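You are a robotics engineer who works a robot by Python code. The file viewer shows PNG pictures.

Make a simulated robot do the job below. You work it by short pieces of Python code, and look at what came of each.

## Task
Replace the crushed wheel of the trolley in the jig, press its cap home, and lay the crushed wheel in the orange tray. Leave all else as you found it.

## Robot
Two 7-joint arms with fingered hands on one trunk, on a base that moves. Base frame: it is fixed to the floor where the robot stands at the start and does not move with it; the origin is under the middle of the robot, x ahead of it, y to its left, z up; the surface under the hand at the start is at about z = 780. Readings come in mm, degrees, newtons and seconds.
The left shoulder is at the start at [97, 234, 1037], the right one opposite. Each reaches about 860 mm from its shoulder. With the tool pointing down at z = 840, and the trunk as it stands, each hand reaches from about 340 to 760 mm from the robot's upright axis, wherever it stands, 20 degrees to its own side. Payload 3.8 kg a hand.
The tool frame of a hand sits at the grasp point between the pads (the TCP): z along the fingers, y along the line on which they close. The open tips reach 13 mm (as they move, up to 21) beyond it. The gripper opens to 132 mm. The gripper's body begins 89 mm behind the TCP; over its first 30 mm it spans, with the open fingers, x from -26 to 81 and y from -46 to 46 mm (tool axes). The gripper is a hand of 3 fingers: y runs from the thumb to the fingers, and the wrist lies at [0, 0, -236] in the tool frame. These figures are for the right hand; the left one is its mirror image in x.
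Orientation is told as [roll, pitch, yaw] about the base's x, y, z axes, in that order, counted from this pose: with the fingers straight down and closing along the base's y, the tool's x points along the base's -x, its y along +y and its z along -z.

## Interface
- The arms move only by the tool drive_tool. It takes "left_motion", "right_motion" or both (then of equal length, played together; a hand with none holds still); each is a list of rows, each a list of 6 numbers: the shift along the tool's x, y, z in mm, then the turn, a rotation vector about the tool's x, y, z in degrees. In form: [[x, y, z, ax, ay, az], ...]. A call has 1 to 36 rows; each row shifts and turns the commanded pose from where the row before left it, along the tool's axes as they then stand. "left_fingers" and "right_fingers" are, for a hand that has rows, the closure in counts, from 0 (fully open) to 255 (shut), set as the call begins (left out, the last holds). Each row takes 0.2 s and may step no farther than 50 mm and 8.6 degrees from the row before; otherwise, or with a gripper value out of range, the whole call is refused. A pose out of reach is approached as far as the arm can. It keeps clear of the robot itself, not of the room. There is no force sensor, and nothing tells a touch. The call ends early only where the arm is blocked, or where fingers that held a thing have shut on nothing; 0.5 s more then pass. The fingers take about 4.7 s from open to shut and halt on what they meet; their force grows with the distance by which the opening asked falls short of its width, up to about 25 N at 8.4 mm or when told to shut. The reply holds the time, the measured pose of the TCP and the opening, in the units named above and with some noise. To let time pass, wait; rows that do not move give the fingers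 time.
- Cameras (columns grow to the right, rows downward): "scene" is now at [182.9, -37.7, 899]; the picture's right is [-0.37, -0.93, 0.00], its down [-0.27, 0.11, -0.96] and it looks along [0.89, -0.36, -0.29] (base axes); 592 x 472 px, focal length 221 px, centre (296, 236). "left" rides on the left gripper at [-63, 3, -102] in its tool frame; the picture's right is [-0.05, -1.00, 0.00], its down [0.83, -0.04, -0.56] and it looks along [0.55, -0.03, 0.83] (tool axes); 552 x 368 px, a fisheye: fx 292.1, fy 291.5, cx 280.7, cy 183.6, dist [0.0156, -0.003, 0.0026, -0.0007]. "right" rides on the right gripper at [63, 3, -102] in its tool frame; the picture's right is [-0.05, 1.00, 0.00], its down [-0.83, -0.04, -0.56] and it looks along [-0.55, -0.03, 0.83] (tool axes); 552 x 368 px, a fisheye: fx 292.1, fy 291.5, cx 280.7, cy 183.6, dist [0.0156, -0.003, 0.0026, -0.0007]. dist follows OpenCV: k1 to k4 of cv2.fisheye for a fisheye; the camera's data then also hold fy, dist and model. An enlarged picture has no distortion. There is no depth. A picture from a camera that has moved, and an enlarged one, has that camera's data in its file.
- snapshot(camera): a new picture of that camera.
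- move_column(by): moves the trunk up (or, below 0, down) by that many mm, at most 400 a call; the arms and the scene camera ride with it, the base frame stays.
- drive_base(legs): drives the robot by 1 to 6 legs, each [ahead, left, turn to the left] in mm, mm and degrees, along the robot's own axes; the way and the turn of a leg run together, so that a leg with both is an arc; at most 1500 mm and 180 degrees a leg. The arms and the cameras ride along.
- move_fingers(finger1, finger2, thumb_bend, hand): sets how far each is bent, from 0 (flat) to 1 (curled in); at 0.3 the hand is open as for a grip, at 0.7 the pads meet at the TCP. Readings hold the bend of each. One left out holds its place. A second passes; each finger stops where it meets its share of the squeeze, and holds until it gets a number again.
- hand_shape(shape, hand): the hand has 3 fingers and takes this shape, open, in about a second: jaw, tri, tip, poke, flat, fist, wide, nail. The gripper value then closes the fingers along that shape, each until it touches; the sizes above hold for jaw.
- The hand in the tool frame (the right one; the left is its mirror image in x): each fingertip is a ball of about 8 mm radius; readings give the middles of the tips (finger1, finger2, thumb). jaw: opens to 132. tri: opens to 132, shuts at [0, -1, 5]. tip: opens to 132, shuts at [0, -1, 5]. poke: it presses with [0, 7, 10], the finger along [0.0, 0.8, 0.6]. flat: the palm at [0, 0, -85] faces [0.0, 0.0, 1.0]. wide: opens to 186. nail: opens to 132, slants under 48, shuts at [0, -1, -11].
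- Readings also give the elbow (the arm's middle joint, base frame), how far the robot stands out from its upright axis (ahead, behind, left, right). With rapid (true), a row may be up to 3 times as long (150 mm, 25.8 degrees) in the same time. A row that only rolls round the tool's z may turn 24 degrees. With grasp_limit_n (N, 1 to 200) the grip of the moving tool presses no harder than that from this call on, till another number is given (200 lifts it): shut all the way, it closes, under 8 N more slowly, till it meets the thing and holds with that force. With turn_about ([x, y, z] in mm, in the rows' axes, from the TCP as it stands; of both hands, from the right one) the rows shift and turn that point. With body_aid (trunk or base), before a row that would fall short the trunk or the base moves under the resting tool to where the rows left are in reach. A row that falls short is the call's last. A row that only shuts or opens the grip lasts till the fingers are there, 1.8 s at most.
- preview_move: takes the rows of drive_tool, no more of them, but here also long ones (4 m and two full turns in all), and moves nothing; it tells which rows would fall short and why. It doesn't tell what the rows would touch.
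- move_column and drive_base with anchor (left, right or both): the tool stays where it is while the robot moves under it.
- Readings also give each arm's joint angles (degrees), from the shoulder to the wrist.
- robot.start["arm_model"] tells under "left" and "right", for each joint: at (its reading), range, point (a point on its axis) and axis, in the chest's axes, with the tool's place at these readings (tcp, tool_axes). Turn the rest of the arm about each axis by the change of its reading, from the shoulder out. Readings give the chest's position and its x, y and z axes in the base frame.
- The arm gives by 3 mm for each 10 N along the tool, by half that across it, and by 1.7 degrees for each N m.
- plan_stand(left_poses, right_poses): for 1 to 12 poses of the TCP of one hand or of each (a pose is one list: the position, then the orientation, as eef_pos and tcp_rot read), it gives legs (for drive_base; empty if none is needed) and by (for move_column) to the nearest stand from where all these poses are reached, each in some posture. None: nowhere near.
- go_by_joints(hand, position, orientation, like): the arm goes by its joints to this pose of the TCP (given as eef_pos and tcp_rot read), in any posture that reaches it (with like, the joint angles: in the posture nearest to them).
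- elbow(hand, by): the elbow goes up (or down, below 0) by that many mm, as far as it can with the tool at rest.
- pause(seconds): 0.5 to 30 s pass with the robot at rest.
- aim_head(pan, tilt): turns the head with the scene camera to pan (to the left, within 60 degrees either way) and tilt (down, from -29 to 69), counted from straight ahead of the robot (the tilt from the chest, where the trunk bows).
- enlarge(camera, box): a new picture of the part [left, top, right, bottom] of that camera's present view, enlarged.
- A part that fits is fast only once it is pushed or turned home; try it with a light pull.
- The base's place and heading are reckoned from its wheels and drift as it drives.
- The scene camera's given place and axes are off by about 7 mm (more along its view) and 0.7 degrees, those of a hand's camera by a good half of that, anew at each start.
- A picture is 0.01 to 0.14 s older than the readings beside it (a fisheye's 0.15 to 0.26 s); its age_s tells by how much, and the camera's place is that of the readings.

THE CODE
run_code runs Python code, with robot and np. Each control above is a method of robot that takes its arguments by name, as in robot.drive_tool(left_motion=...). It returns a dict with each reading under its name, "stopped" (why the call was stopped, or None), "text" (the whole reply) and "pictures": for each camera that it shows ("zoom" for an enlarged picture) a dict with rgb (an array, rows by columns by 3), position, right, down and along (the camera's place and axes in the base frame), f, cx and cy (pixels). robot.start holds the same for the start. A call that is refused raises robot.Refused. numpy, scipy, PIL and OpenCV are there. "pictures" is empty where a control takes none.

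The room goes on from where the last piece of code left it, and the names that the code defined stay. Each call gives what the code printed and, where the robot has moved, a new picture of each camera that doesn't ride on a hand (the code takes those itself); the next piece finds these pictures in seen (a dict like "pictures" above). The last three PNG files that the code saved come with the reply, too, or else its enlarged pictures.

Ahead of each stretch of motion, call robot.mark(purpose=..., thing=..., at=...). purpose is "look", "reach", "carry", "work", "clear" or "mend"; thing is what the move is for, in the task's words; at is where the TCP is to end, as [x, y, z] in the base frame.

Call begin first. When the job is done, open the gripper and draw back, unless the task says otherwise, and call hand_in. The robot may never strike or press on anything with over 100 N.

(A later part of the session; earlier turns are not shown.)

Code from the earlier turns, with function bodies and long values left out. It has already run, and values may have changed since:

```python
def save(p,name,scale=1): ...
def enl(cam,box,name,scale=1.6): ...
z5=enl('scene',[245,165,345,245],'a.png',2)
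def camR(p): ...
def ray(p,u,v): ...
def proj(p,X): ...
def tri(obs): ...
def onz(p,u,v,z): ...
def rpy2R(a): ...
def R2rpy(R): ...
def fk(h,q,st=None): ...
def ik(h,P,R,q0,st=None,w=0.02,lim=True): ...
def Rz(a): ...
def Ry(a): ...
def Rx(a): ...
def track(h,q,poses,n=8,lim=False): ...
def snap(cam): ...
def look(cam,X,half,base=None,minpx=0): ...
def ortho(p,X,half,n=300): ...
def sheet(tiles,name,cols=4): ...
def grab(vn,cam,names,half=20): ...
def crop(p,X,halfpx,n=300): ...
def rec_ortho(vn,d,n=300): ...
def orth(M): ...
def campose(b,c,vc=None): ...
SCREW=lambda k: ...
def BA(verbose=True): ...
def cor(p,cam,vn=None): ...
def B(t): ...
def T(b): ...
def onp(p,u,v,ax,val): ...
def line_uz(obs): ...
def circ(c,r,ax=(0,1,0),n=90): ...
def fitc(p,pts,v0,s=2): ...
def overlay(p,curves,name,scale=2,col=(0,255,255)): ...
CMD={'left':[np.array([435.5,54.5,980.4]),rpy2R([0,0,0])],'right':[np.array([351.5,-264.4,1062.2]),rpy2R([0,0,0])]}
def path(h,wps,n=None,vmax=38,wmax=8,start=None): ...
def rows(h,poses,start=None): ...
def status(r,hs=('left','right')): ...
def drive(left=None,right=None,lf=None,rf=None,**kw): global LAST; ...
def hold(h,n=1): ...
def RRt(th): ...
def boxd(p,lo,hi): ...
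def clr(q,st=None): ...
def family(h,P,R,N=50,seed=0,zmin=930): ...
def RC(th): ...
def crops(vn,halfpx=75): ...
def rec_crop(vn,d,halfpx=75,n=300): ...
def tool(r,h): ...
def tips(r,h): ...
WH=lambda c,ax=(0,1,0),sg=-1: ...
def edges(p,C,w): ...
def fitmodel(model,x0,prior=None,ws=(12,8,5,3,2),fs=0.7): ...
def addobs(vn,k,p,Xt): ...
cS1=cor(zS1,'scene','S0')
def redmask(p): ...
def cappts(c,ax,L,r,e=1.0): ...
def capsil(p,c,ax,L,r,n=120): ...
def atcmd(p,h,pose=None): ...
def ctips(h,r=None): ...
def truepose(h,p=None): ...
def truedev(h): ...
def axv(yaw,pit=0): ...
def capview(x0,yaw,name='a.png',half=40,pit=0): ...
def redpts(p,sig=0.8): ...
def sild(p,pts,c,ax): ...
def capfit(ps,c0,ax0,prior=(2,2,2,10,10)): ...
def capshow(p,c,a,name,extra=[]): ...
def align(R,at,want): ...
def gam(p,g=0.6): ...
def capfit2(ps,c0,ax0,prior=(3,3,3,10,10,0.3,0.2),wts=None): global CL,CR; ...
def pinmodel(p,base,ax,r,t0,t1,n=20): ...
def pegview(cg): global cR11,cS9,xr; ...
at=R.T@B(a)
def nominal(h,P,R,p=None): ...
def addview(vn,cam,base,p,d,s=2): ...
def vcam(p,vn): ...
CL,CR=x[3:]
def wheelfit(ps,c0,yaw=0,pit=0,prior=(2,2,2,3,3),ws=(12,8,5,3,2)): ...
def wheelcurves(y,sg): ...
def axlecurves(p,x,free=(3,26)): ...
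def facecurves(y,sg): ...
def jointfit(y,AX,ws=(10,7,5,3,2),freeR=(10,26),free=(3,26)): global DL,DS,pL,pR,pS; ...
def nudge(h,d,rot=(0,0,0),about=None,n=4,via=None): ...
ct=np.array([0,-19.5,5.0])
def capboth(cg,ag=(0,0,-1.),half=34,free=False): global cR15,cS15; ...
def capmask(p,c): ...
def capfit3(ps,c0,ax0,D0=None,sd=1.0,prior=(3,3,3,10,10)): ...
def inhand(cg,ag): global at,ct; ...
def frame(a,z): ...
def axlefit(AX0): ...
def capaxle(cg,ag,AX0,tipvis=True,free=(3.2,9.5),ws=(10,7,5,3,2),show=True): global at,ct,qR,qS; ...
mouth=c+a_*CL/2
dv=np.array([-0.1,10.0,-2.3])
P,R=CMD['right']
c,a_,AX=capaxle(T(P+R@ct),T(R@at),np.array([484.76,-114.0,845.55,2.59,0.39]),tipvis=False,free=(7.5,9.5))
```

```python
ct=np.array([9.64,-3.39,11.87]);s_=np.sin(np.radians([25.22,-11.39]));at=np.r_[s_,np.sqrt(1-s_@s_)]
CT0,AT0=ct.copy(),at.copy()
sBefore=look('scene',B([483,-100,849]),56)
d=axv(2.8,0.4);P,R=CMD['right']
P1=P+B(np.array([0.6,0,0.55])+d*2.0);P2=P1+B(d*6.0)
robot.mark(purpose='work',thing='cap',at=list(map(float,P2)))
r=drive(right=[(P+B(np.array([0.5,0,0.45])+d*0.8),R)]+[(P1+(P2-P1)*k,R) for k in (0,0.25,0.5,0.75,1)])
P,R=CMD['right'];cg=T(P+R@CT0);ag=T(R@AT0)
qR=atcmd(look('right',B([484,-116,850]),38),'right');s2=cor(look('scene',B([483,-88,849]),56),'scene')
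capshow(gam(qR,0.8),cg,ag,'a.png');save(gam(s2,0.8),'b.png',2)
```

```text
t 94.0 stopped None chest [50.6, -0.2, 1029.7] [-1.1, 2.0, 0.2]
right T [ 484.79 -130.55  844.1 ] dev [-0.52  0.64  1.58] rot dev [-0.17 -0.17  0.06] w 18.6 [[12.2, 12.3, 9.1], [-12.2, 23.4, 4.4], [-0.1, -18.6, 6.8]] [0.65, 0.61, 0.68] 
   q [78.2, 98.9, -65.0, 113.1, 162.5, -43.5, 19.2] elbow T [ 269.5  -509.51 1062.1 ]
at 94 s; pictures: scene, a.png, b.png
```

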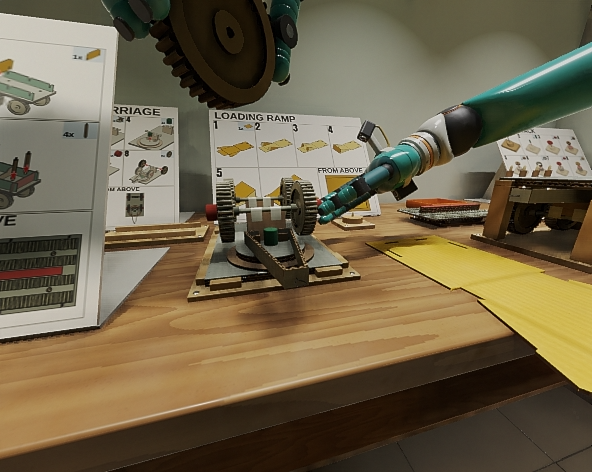

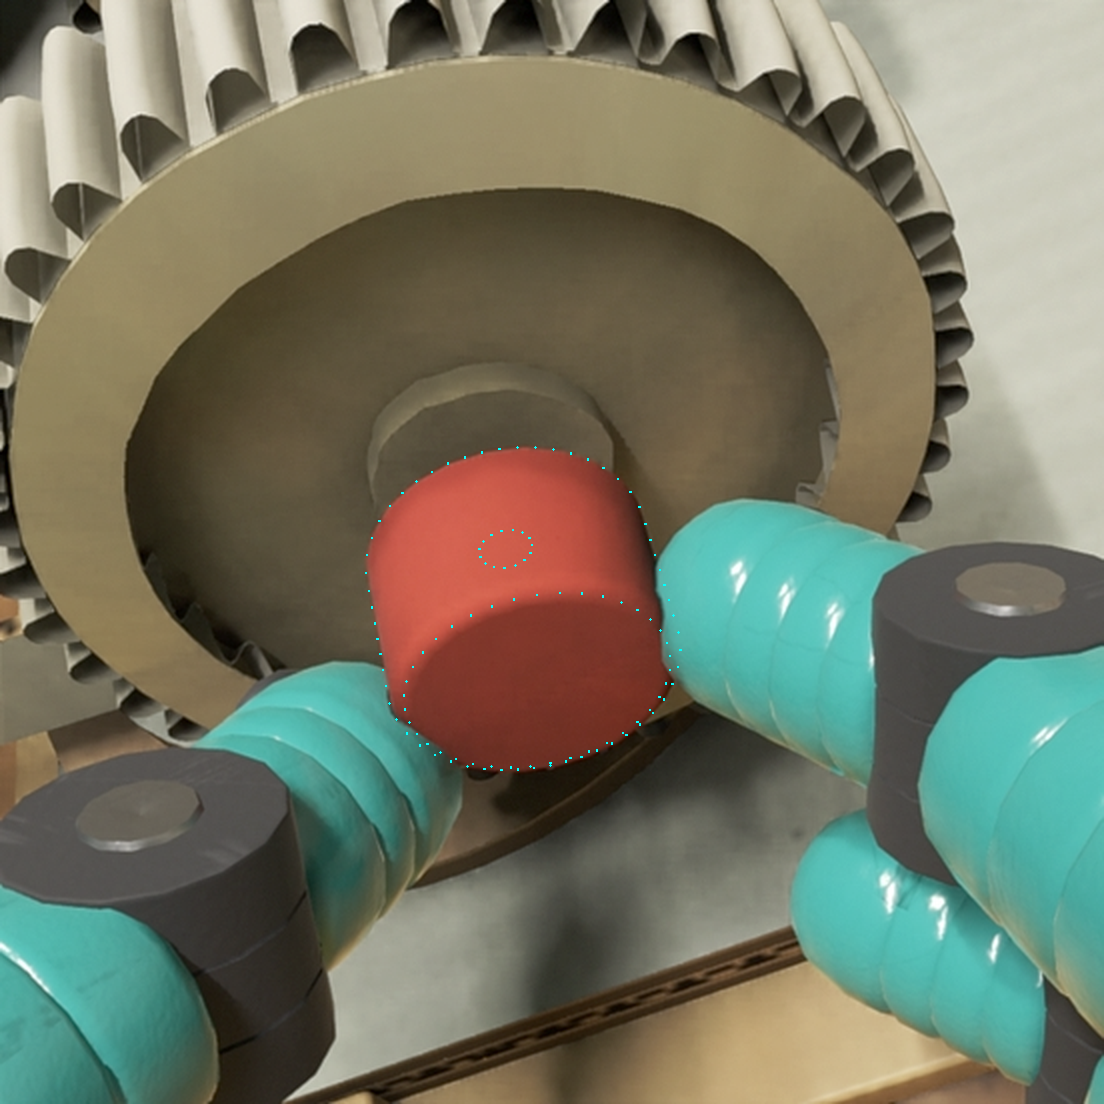

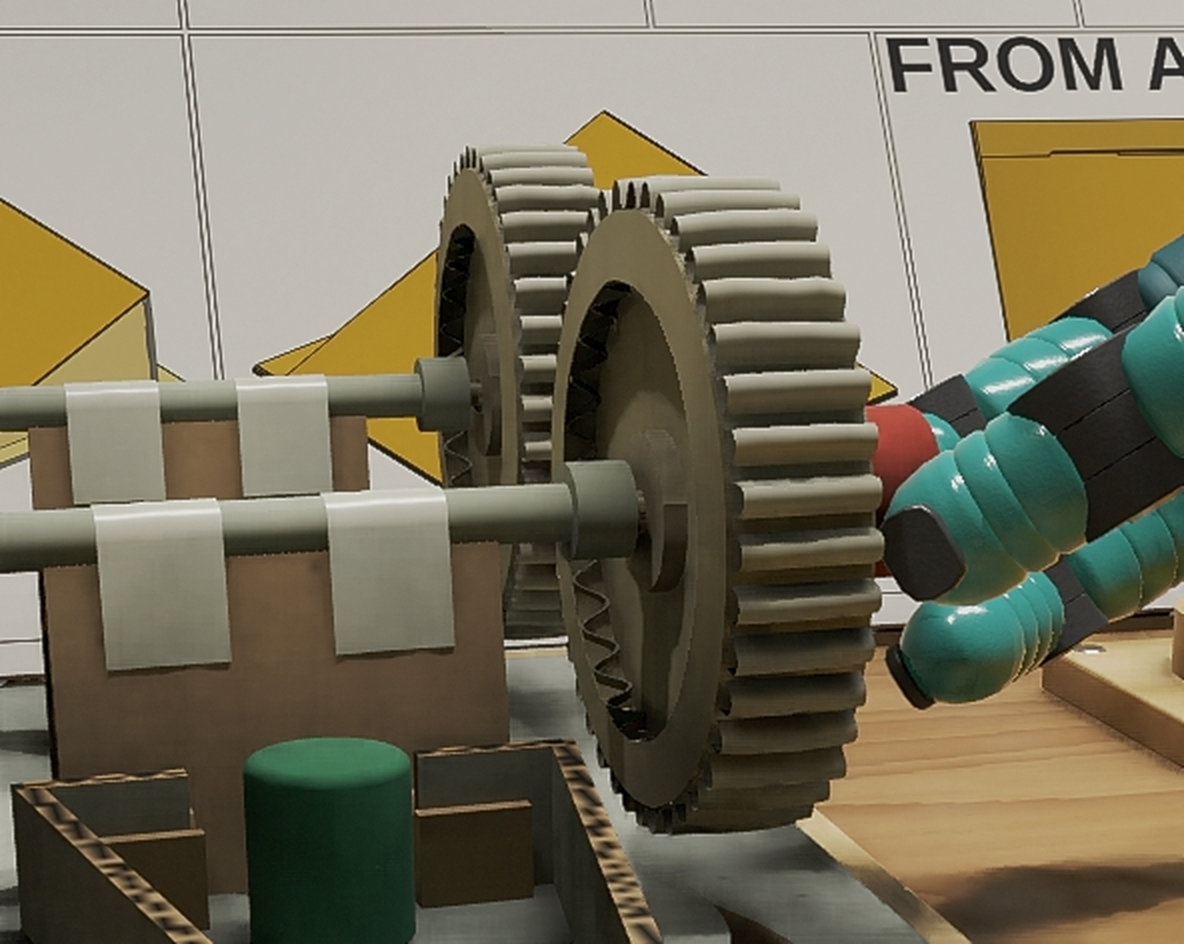

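```python
def capview():
    global qR,s2,s3
    P,R=CMD['right'];cg=T(P+R@CT0);ag=T(R@AT0)
    qR=atcmd(look('right',B([484,-112,850]),42),'right');s2=cor(look('scene',B([483,-88,849]),56),'scene')
    s3=robot.enlarge(camera='scene',box=[175,160,375,310])['pictures']['zoom']
    capshow(gam(qR,0.8),cg,ag,'a.png');save(gam(s2,0.8),'b.png',2);save(gam(s3,0.8),'c.png',2);print('cap cmd',cg)
S3_0=robot.enlarge(camera='scene',box=[175,160,375,310])['pictures']['zoom'];S2_0=s2
P,R=CMD['right'];P2=P+B(d*5.0)
robot.mark(purpose='work',thing='cap',at=list(map(float,P2)))
r=drive(right=[(P+(P2-P)*k,R) for k in (0.25,0.5,0.75,1)])
capview()
```

```text
t 95.2 stopped None chest [50.6, -0.3, 1029.7] [-1.1, 2.0, 0.2]
right T [ 485.05 -126.39  842.  ] dev [-0.01 -0.19 -0.56] rot dev [-0.17 -0.17  0.06] w 18.5 [[12.2, 12.3, 9.1], [-12.2, 23.4, 4.4], [-0.1, -18.6, 6.8]] [0.65, 0.61, 0.68] 
   q [78.4, 98.4, -64.9, 113.5, 161.9, -42.8, 20.1] elbow T [ 270.53 -508.17 1063.4 ]
cap cmd [ 485.17 -110.93  846.07]
at 95 s; pictures: scene, a.png, b.png, c.png
```

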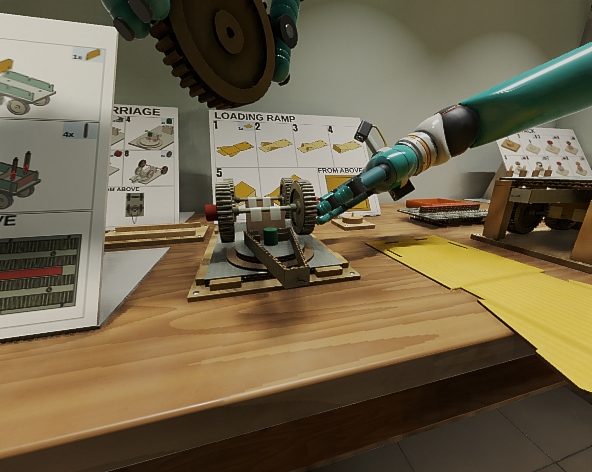

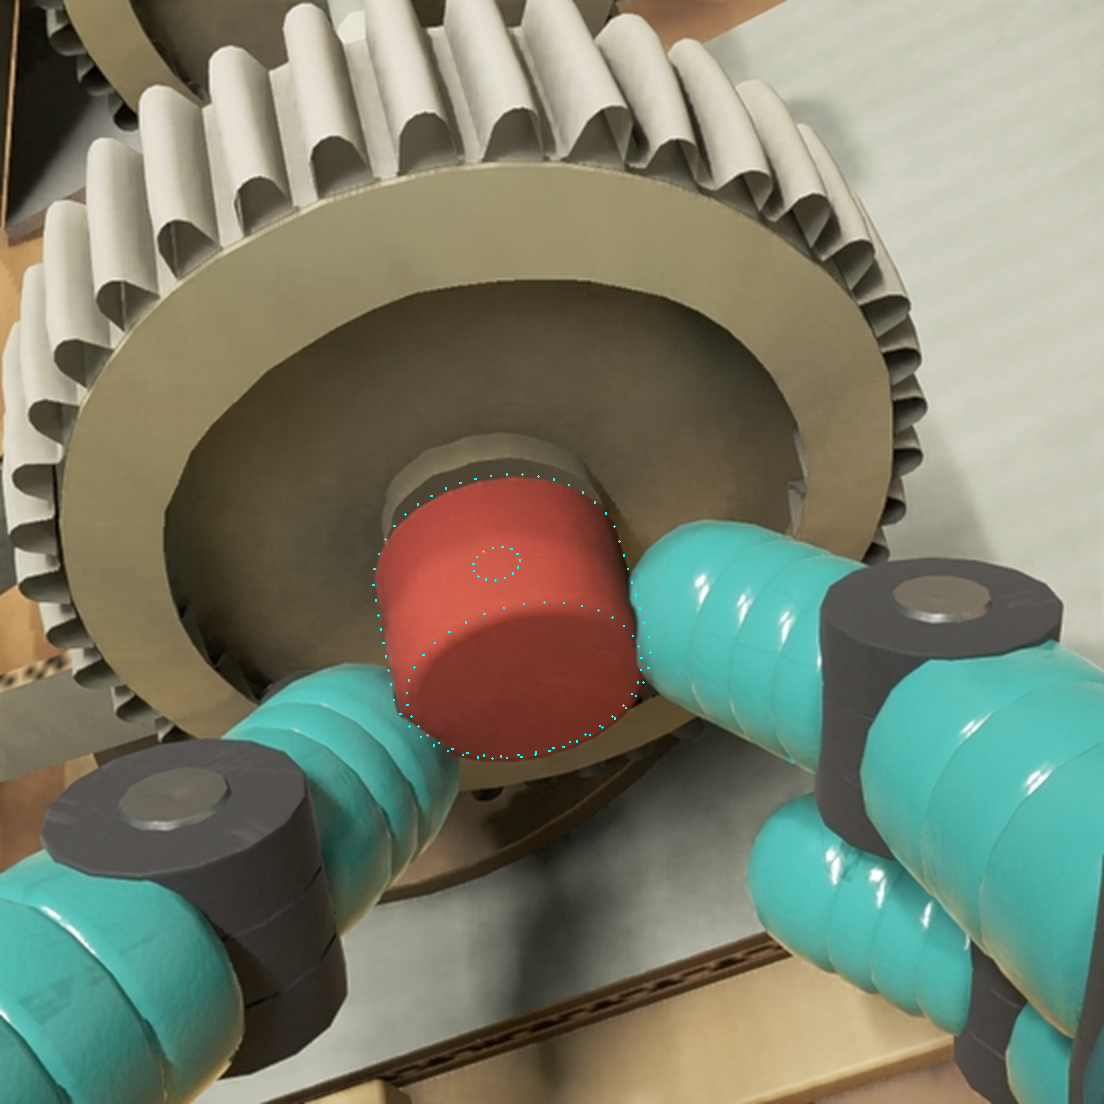

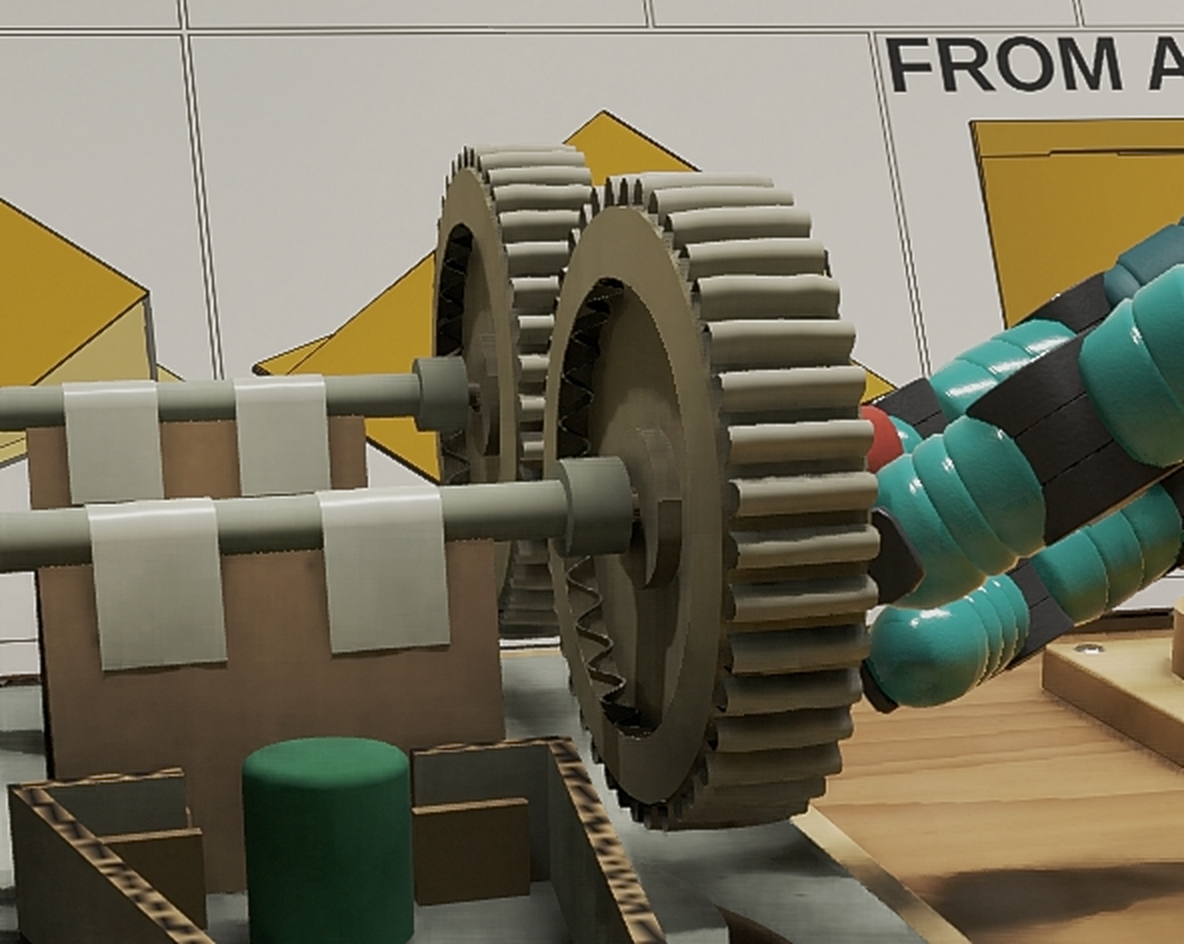

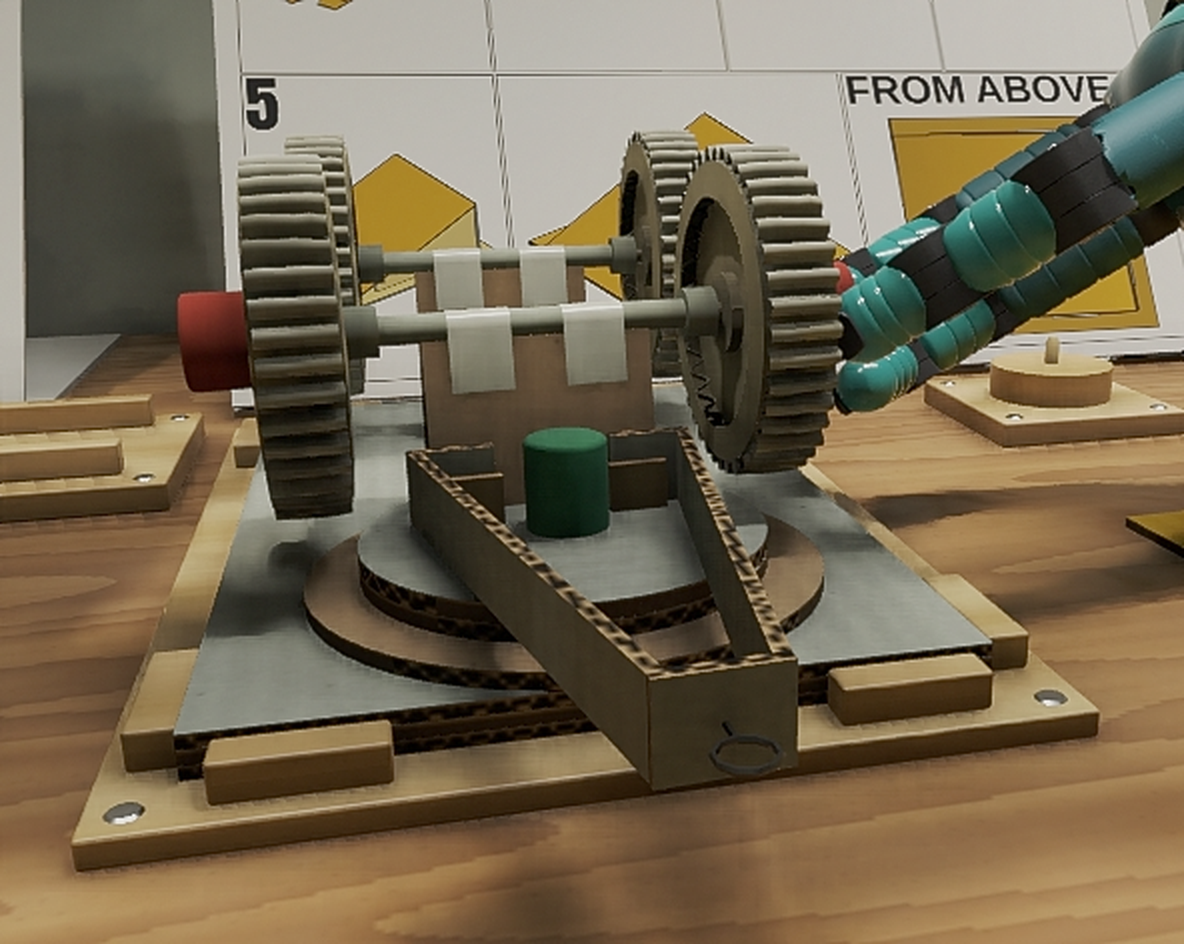

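```python
Q_1,S2_1,S3_1=qR,s2,s3
P,R=CMD['right'];P2=P+B(d*3.0+np.array([-0.3,0,-0.3]))
robot.mark(purpose='work',thing='cap',at=list(map(float,P2)))
r=drive(right=[(P+(P2-P)*k,R) for k in (0.33,0.67,1)])
capview()
```

```text
t 96.1 stopped None chest [50.6, -0.6, 1029.7] [-1.1, 2.0, 0.2]
right T [ 484.62 -125.33  843.6 ] dev [-0.   -2.13  1.32] rot dev [-0.09 -0.24 -0.04] w 18.3 [[12.2, 12.3, 9.1], [-12.2, 23.4, 4.4], [-0.1, -18.6, 6.8]] [0.65, 0.61, 0.68] 
   q [78.5, 98.2, -64.9, 113.6, 161.6, -42.4, 20.4] elbow T [ 273.17 -507.52 1060.9 ]
cap cmd [ 484.73 -107.94  845.79]
at 96 s; pictures: scene, a.png, b.png, c.png
```

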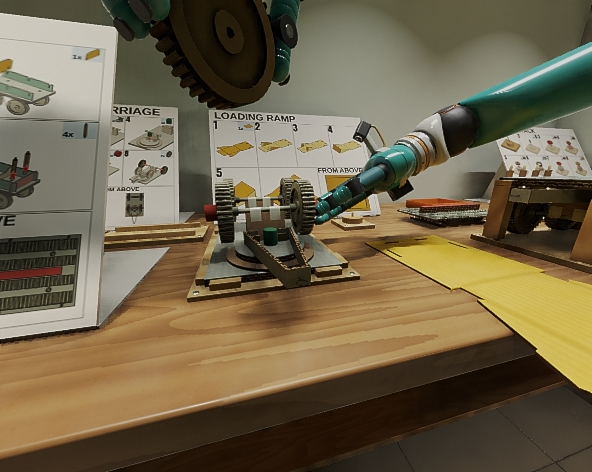

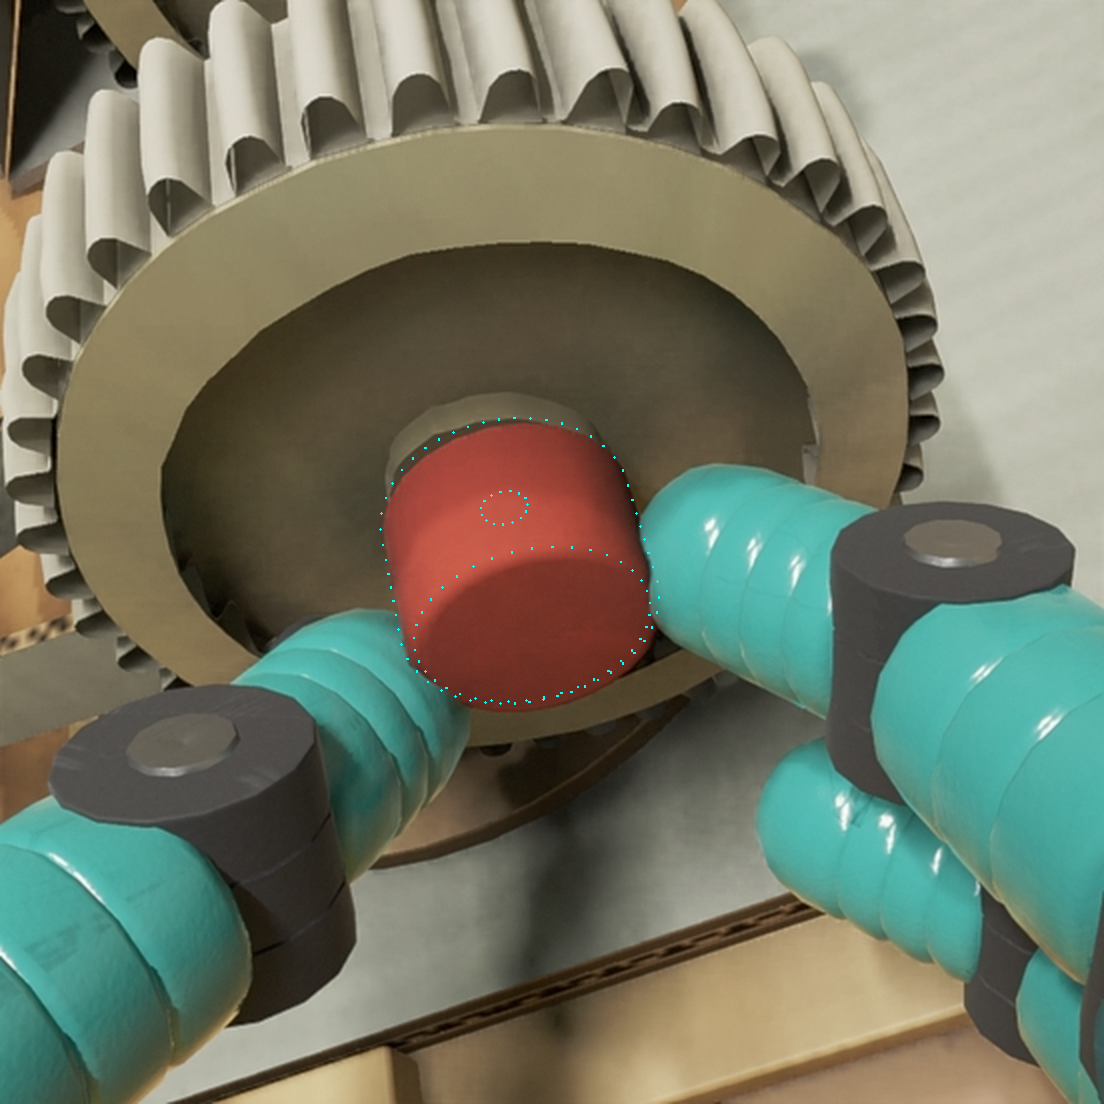

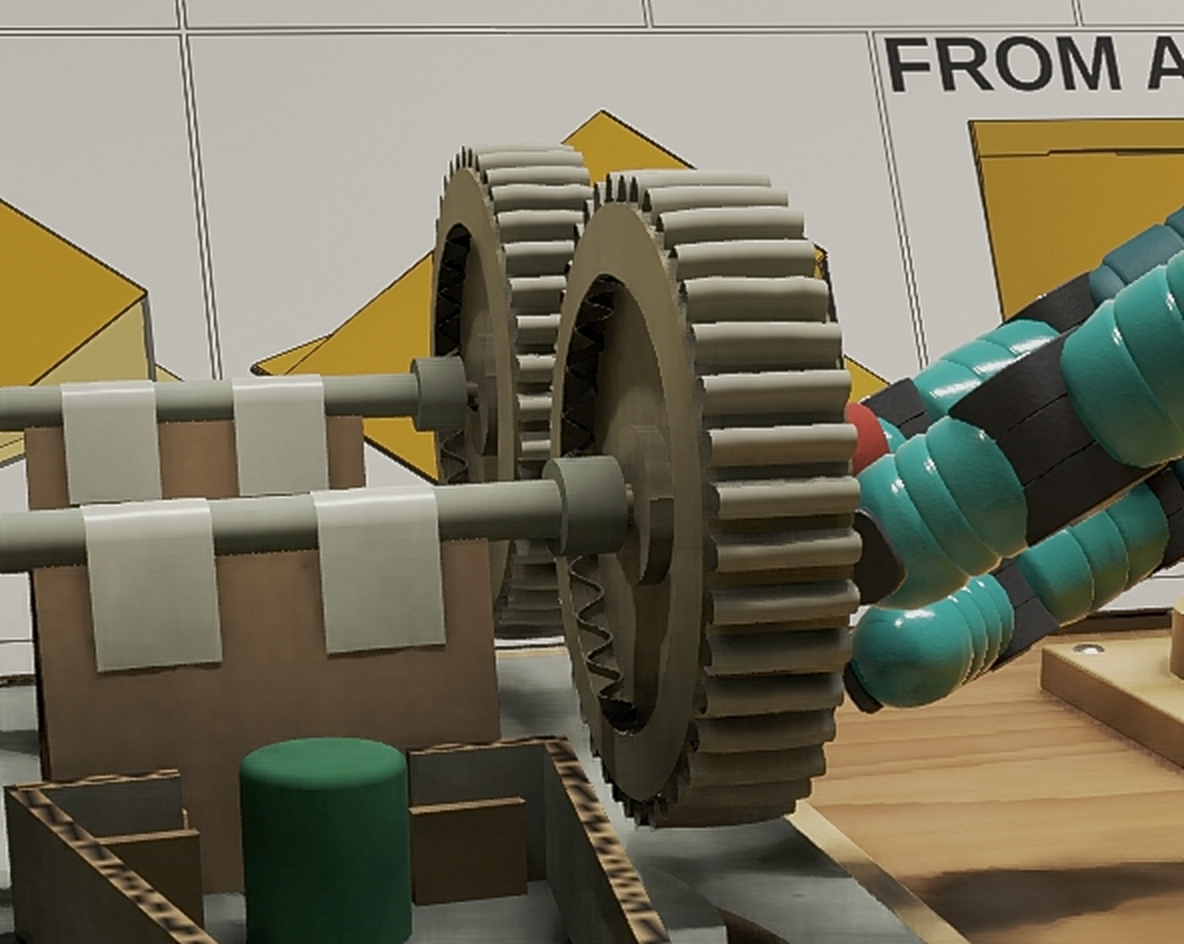

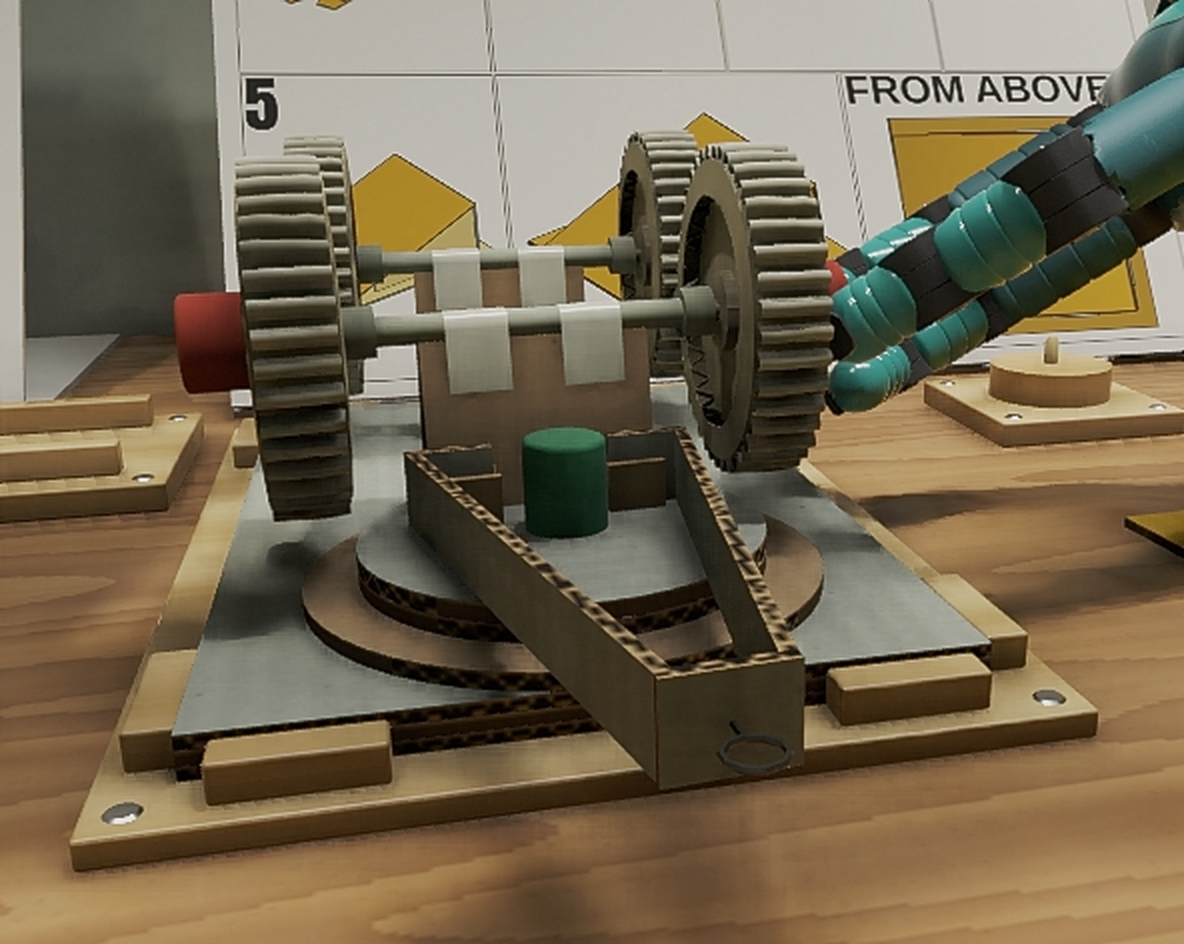

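```python
Q_2,S2_2,S3_2=qR,s2,s3
names=[]
for k,v in list(globals().items()):
    if isinstance(v,dict) and 'rgb' in v: names.append((k,v['rgb'].shape[:2],T(v['position']).round(0).tolist(),round(float(v['f']))))
print(names)
zR=cor(look('scene',B([484,-98,849]),30),'scene');zL=cor(look('scene',B([479,8,849]),30),'scene')
save(gam(zR,0.8),'a.png',2);save(gam(zL,0.8),'b.png',2)
```

```text
[('z1', (472, 592), [186.0, -14.0, 899.0], 653), ('l', (368, 552), [488.0, 121.0, 1083.0], 292), ('rr', (368, 552), [319.0, -223.0, 1163.0], 292), ('z2', (472, 592), [186.0, -14.0, 899.0], 1088), ('z3', (472, 592), [186.0, -14.0, 899.0], 936), ('z4', (472, 592), [186.0, -14.0, 899.0], 1045), ('z5', (472, 592), [186.0, -14.0, 899.0], 1306), ('z6', (552, 552), [319.0, -223.0, 1163.0], 1129), ('z7', (552, 552), [488.0, 121.0, 1083.0], 493), ('z', (552, 552), [319.0, -223.0, 1163.0], 1605), ('z8', (552, 552), [319.0, -223.0, 1163.0], 2059), ('z9', (472, 592), [186.0, -14.0, 899.0], 1872), ('z10', (552, 552), [319.0, -223.0, 1163.0], 553), ('z11', (552, 552), [319.0, -223.0, 1163.0], 264), ('z12', (552, 552), [319.0, -223.0, 1163.0], 648), ('z13', (472, 592), [186.0, -14.0, 899.0], 804), ('zS1', (472, 592), [186.0, -14.0, 899.0], 1493), ('zS2', (472, 592), [186.0, -14.0, 899.0], 1412), ('zR1', (552, 552), [319.0, -223.0, 1163.0], 2019), ('cS1', (472, 592), [181.0, -11.0, 899.0], 1493), ('cS2', (472, 592), [180.0, -12.0, 900.0], 1412), ('cR1', (552, 552), [325.0, -217.0, 1159.0], 2019), ('c6', (552, 552), [323.0, -218.0, 1160.0], 1129), ('c7', (552, 552), [491.0, 119.0, 1088.0], 493), ('c13', (472, 592), [180.0, -12.0, 900.0], 804), ('c12', (552, 552), [323.0, -218.0, 1160.0], 648), ('c3', (472, 592), [180.0, -12.0, 900.0], 936), ('cS', (472, 592), [185.0, -12.0, 902.0], 221), ('c2', (472, 592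), [180.0, -12.0, 900.0], 1088), ('cL', (368, 552), [491.0, 119.0, 1088.0], 292), ('cRr', (368, 552), [323.0, -218.0, 1160.0], 292), ('zS3', (472, 592), [186.0, -14.0, 899.0], 816), ('zR2', (552, 552), [415.0, -245.0, 954.0], 926), ('zR3', (552, 552), [415.0, -245.0, 954.0], 1658), ('zR4', (552, 552), [415.0, -245.0, 954.0], 745), ('cR2', (552, 552), [421.0, -236.0, 956.0], 926), ('cR3', (552, 552), [419.0, -240.0, 955.0], 1658), ('zL1', (552, 552), [477.0, -27.0, 1036.0], 844), ('cL1', (552, 552), [479.0, -27.0, 1041.0], 844), ('zR5', (552, 552), [416.0, -238.0, 907.0], 694), ('cR5', (552, 552), [421.0, -231.0, 912.0], 694), ('zL2', (552, 552), [478.0, -34.0, 950.0], 365), ('cL2', (552, 552), [479.0, -35.0, 956.0], 365), ('zR6', (552, 552), [417.0, -210.0, 901.0], 628), ('cR6', (552, 552), [422.0, -202.0, 905.0], 628), ('zL3', (552, 552), [478.0, -34.0, 950.0], 364), ('zS4', (472, 592), [186.0, -14.0, 900.0], 1306), ('zS5', (472, 592), [186.0, -14.0, 900.0], 1866), ('c1', (472, 592), [181.0, -11.0, 899.0], 653), ('c10', (552, 552), [323.0, -218.0, 1160.0], 553), ('zR7', (552, 552), [423.0, -209.0, 902.0], 765), ('cR7', (552, 552), [427.0, -203.0, 903.0], 765), ('zL4', (552, 552), [478.0, -34.0, 950.0], 364), ('zR8', (552, 552), [424.0, -207.0, 900.0], 772), ('cR8', (552, 552), [428.0, -200.0, 901.0], 772), ('zR9', (552, 552), [423.0, -216.0, 897.0], 784), ('cR9', (552, 552), [428.0, -211.0, 900.0], 784), ('zS6', (472, 592), [186.0, -14.0, 900.0], 653), ('zS7', (472, 592), [186.0, -14.0, 899.0], 1306), ('zR10', (552, 552), [423.0, -229.0, 896.0], 800), ('cR10', (552, 552), [427.0, -224.0, 900.0], 800), ('c8', (552, 552), [323.0, -218.0, 1160.0], 2059), ('c9', (472, 592), [181.0, -11.0, 899.0], 1872), ('zR11', (552, 552), [548.0, -225.0, 929.0], 679), ('cR11', (552, 552),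 [553.0, -220.0, 906.0], 616), ('zS8', (472, 592), [186.0, -14.0, 899.0], 2133), ('cS8', (472, 592), [181.0, -9.0, 904.0], 2133), ('zL5', (552, 552), [478.0, -74.0, 952.0], 402), ('zL6', (552, 552), [478.0, -74.0, 952.0], 1002), ('cL6', (552, 552), [480.0, -75.0, 956.0], 1002), ('cL5', (552, 552), [480.0, -75.0, 956.0], 402), ('zS9', (472, 592), [186.0, -14.0, 899.0], 3542), ('cS9', (472, 592), [179.0, -9.0, 900.0], 3542), ('cR12', (552, 552), [477.0, -205.0, 884.0], 656), ('cS10', (472, 592), [180.0, -9.0, 904.0], 3483), ('cR13', (552, 552), [633.0, 130.0, 939.0], 372), ('cS11', (472, 592), [185.0, -12.0, 901.0], 1493), ('cSa', (472, 592), [185.0, -12.0, 902.0], 2488), ('cLa', (552, 552), [399.0, 31.0, 1083.0], 1253), ('cR14', (552, 552), [494.0, -172.0, 960.0], 503), ('pR', (552, 552), [519.0, -208.0, 934.0], 649), ('pS', (472, 592), [185.0, -12.0, 902.0], 1659), ('pL', (552, 552), [398.0, 32.0, 1083.0], 747), ('zz', (472, 592), [186.0, -14.0, 899.0], 1633), ('cz', (472, 592), [185.0, -12.0, 902.0], 2488), ('zq', (552, 552), [489.0, -131.0, 965.0], 584), ('pc1', (472, 592), [185.0, -12.0, 902.0], 3542), ('pc2', (552, 552), [399.0, 31.0, 1082.0], 1478), ('cR15', (552, 552), [476.0, -205.0, 872.0], 795), ('cS15', (472, 592), [185.0, -12.0, 902.0], 2986), ('qR', (552, 552), [516.0, -184.0, 932.0], 712), ('qS', (472, 592), [183.0, -9.0, 901.0], 1306), ('sBefore', (472, 592), [186.0, -14.0, 899.0], 1306), ('s2', (472, 592), [185.0, -12.0, 902.0], 1306), ('S3_0', (472, 592), [186.0, -14.0, 899.0], 655), ('S2_0', (472, 592), [185.0, -12.0, 902.0], 1306), ('s3', (472, 592), [186.0, -14.0, 899.0], 655), ('Q_1', (552, 552), [516.0, -187.0, 932.0], 708), ('S2_1', (472, 592), [185.0, -12.0, 902.0], 1306), ('S3_1', (472, 592), [186.0, -14.0, 899.0], 655), ('Q_2', (552, 552), [516.0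, -184.0, 932.0], 712), ('S2_2', (472, 592), [185.0, -12.0, 902.0], 1306), ('S3_2', (472, 592), [186.0, -14.0, 899.0], 655)]
at 96 s; pictures: a.png, b.png
```

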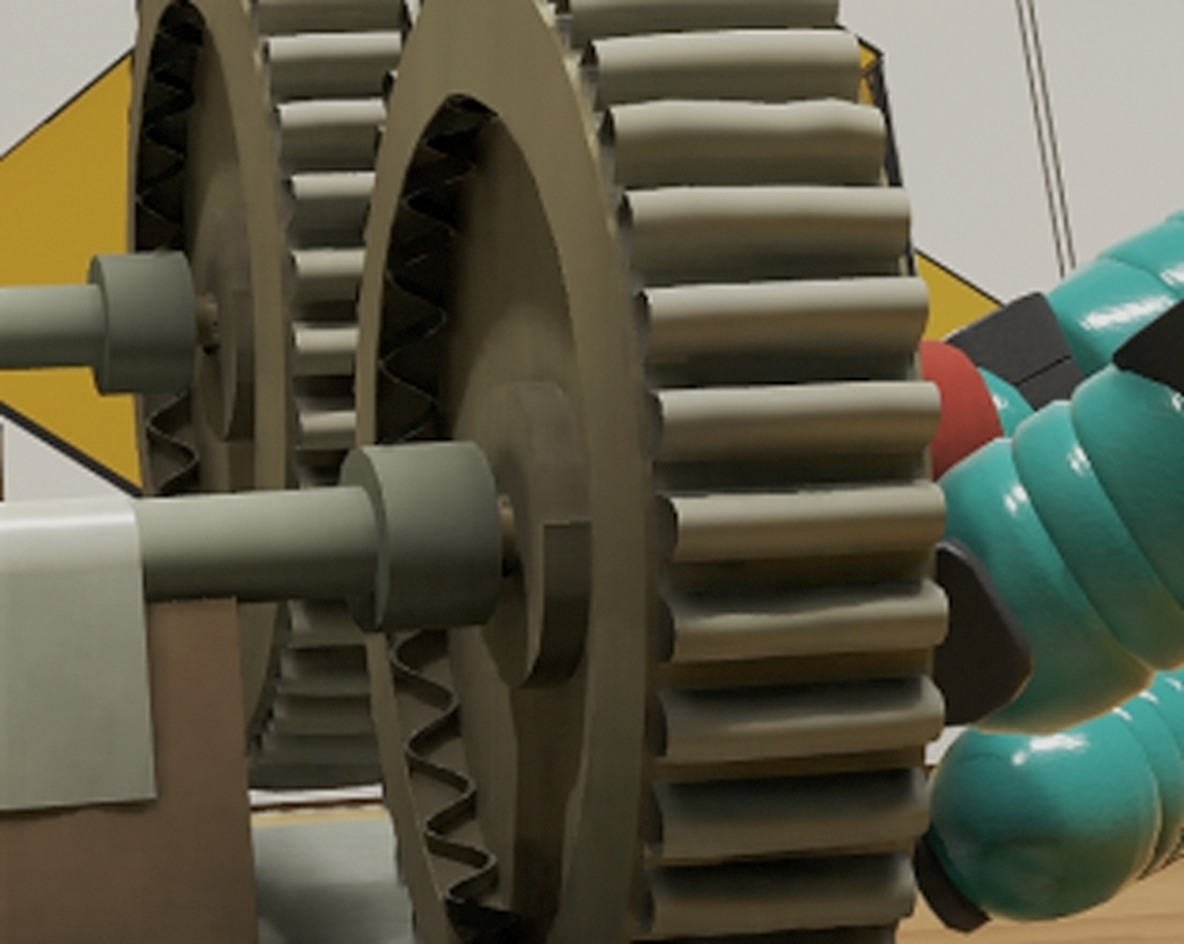

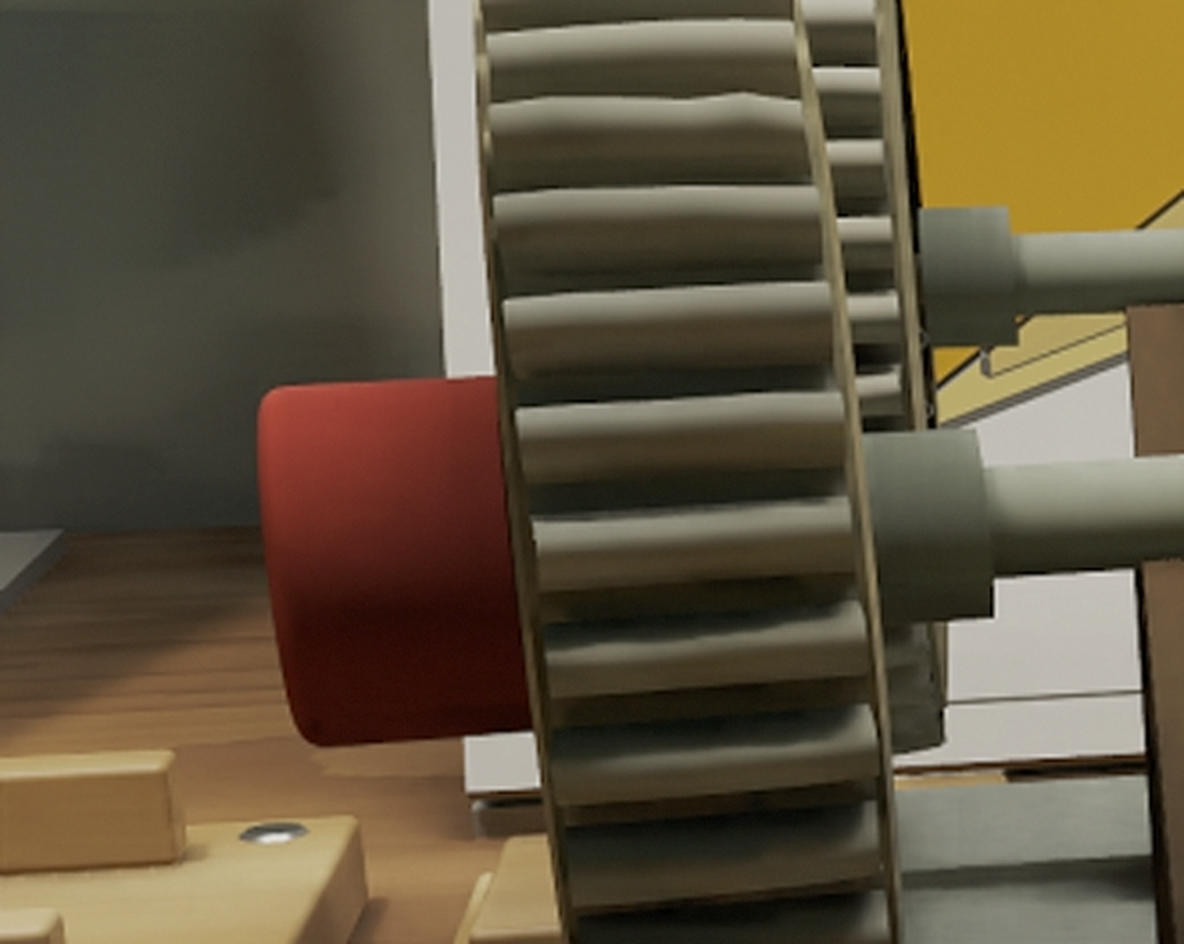

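```python
def arc(cn,r,a,t0,t1,n=20):
    e1=np.cross([0,0,1],a);e1/=np.linalg.norm(e1)   # towards -u (near side)
    e2=np.cross(a,e1);e2*=np.sign(e2[2]);t=np.radians(np.linspace(t0,t1,n))[:,None]
    return cn+r*(np.cos(t)*e1+np.sin(t)*e2)
def capdepth(p,yaw,name,x0=(-80.5,-87.5,-119,848.1),rng=(25,65),show=True):
    a=axv(yaw,0.3);mid=np.array([452+29.6*np.cos(np.radians(yaw)),-46+29.6*np.sin(np.radians(yaw)),0])
    def pt(v,z):
        X=mid+a*(v-mid[1])/a[1];X[2]+=z;return X
    def model(x):
        return [(p,arc(pt(x[0],x[3]),5.65,a,-70,70)),(p,arc(pt(x[0],x[3]),5.65,a,100,135,8)),(p,arc(pt(x[1],x[3]),5.65,a,-65,75)),(p,arc(pt(x[2],x[3]),CR-0.7,a,*rng))]+[(p,C) for C in pinmodel(p,pt(x[1],x[3]),a,5.65,1,5,6)+pinmodel(p,pt(x[0],x[3]),a,3.2,3,12,10)]
    x,i=fitmodel(model,np.array(x0),prior=[3,3,3,3],ws=(8,6,4,3,2))
    print(name,x,i,'collar len',(x[0]-x[1]).round(2),'collar in->cap out',(x[0]-x[2]).round(2),'collar out->cap out',(x[1]-x[2]).round(2))
    if show:overlay(gam(p,0.8),[C for _,C in model(x)],name,2)
    return x
x0_=capdepth(cS1,-0.4,'a.png')
x1_=capdepth(zR,3.4,'b.png',x0=(-78,-85,-116,848.3))
x2_=capdepth(cor(z5,'scene'),-0.4,'c.png')
```

```text
a.png [ -81.09  -88.83 -120.65  847.64] n=55/100 rms=1.00 collar len 7.73 collar in->cap out 39.55 collar out->cap out 31.82
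b.png [ -77.16  -84.41 -116.27  848.71] n=87/100 rms=0.67 collar len 7.25 collar in->cap out 39.11 collar out->cap out 31.86
c.png [ -80.55  -87.91 -119.89  848.28] n=92/100 rms=0.71 collar len 7.36 collar in->cap out 39.34 collar out->cap out 31.97
at 96 s; pictures: a.png, b.png, c.png
```

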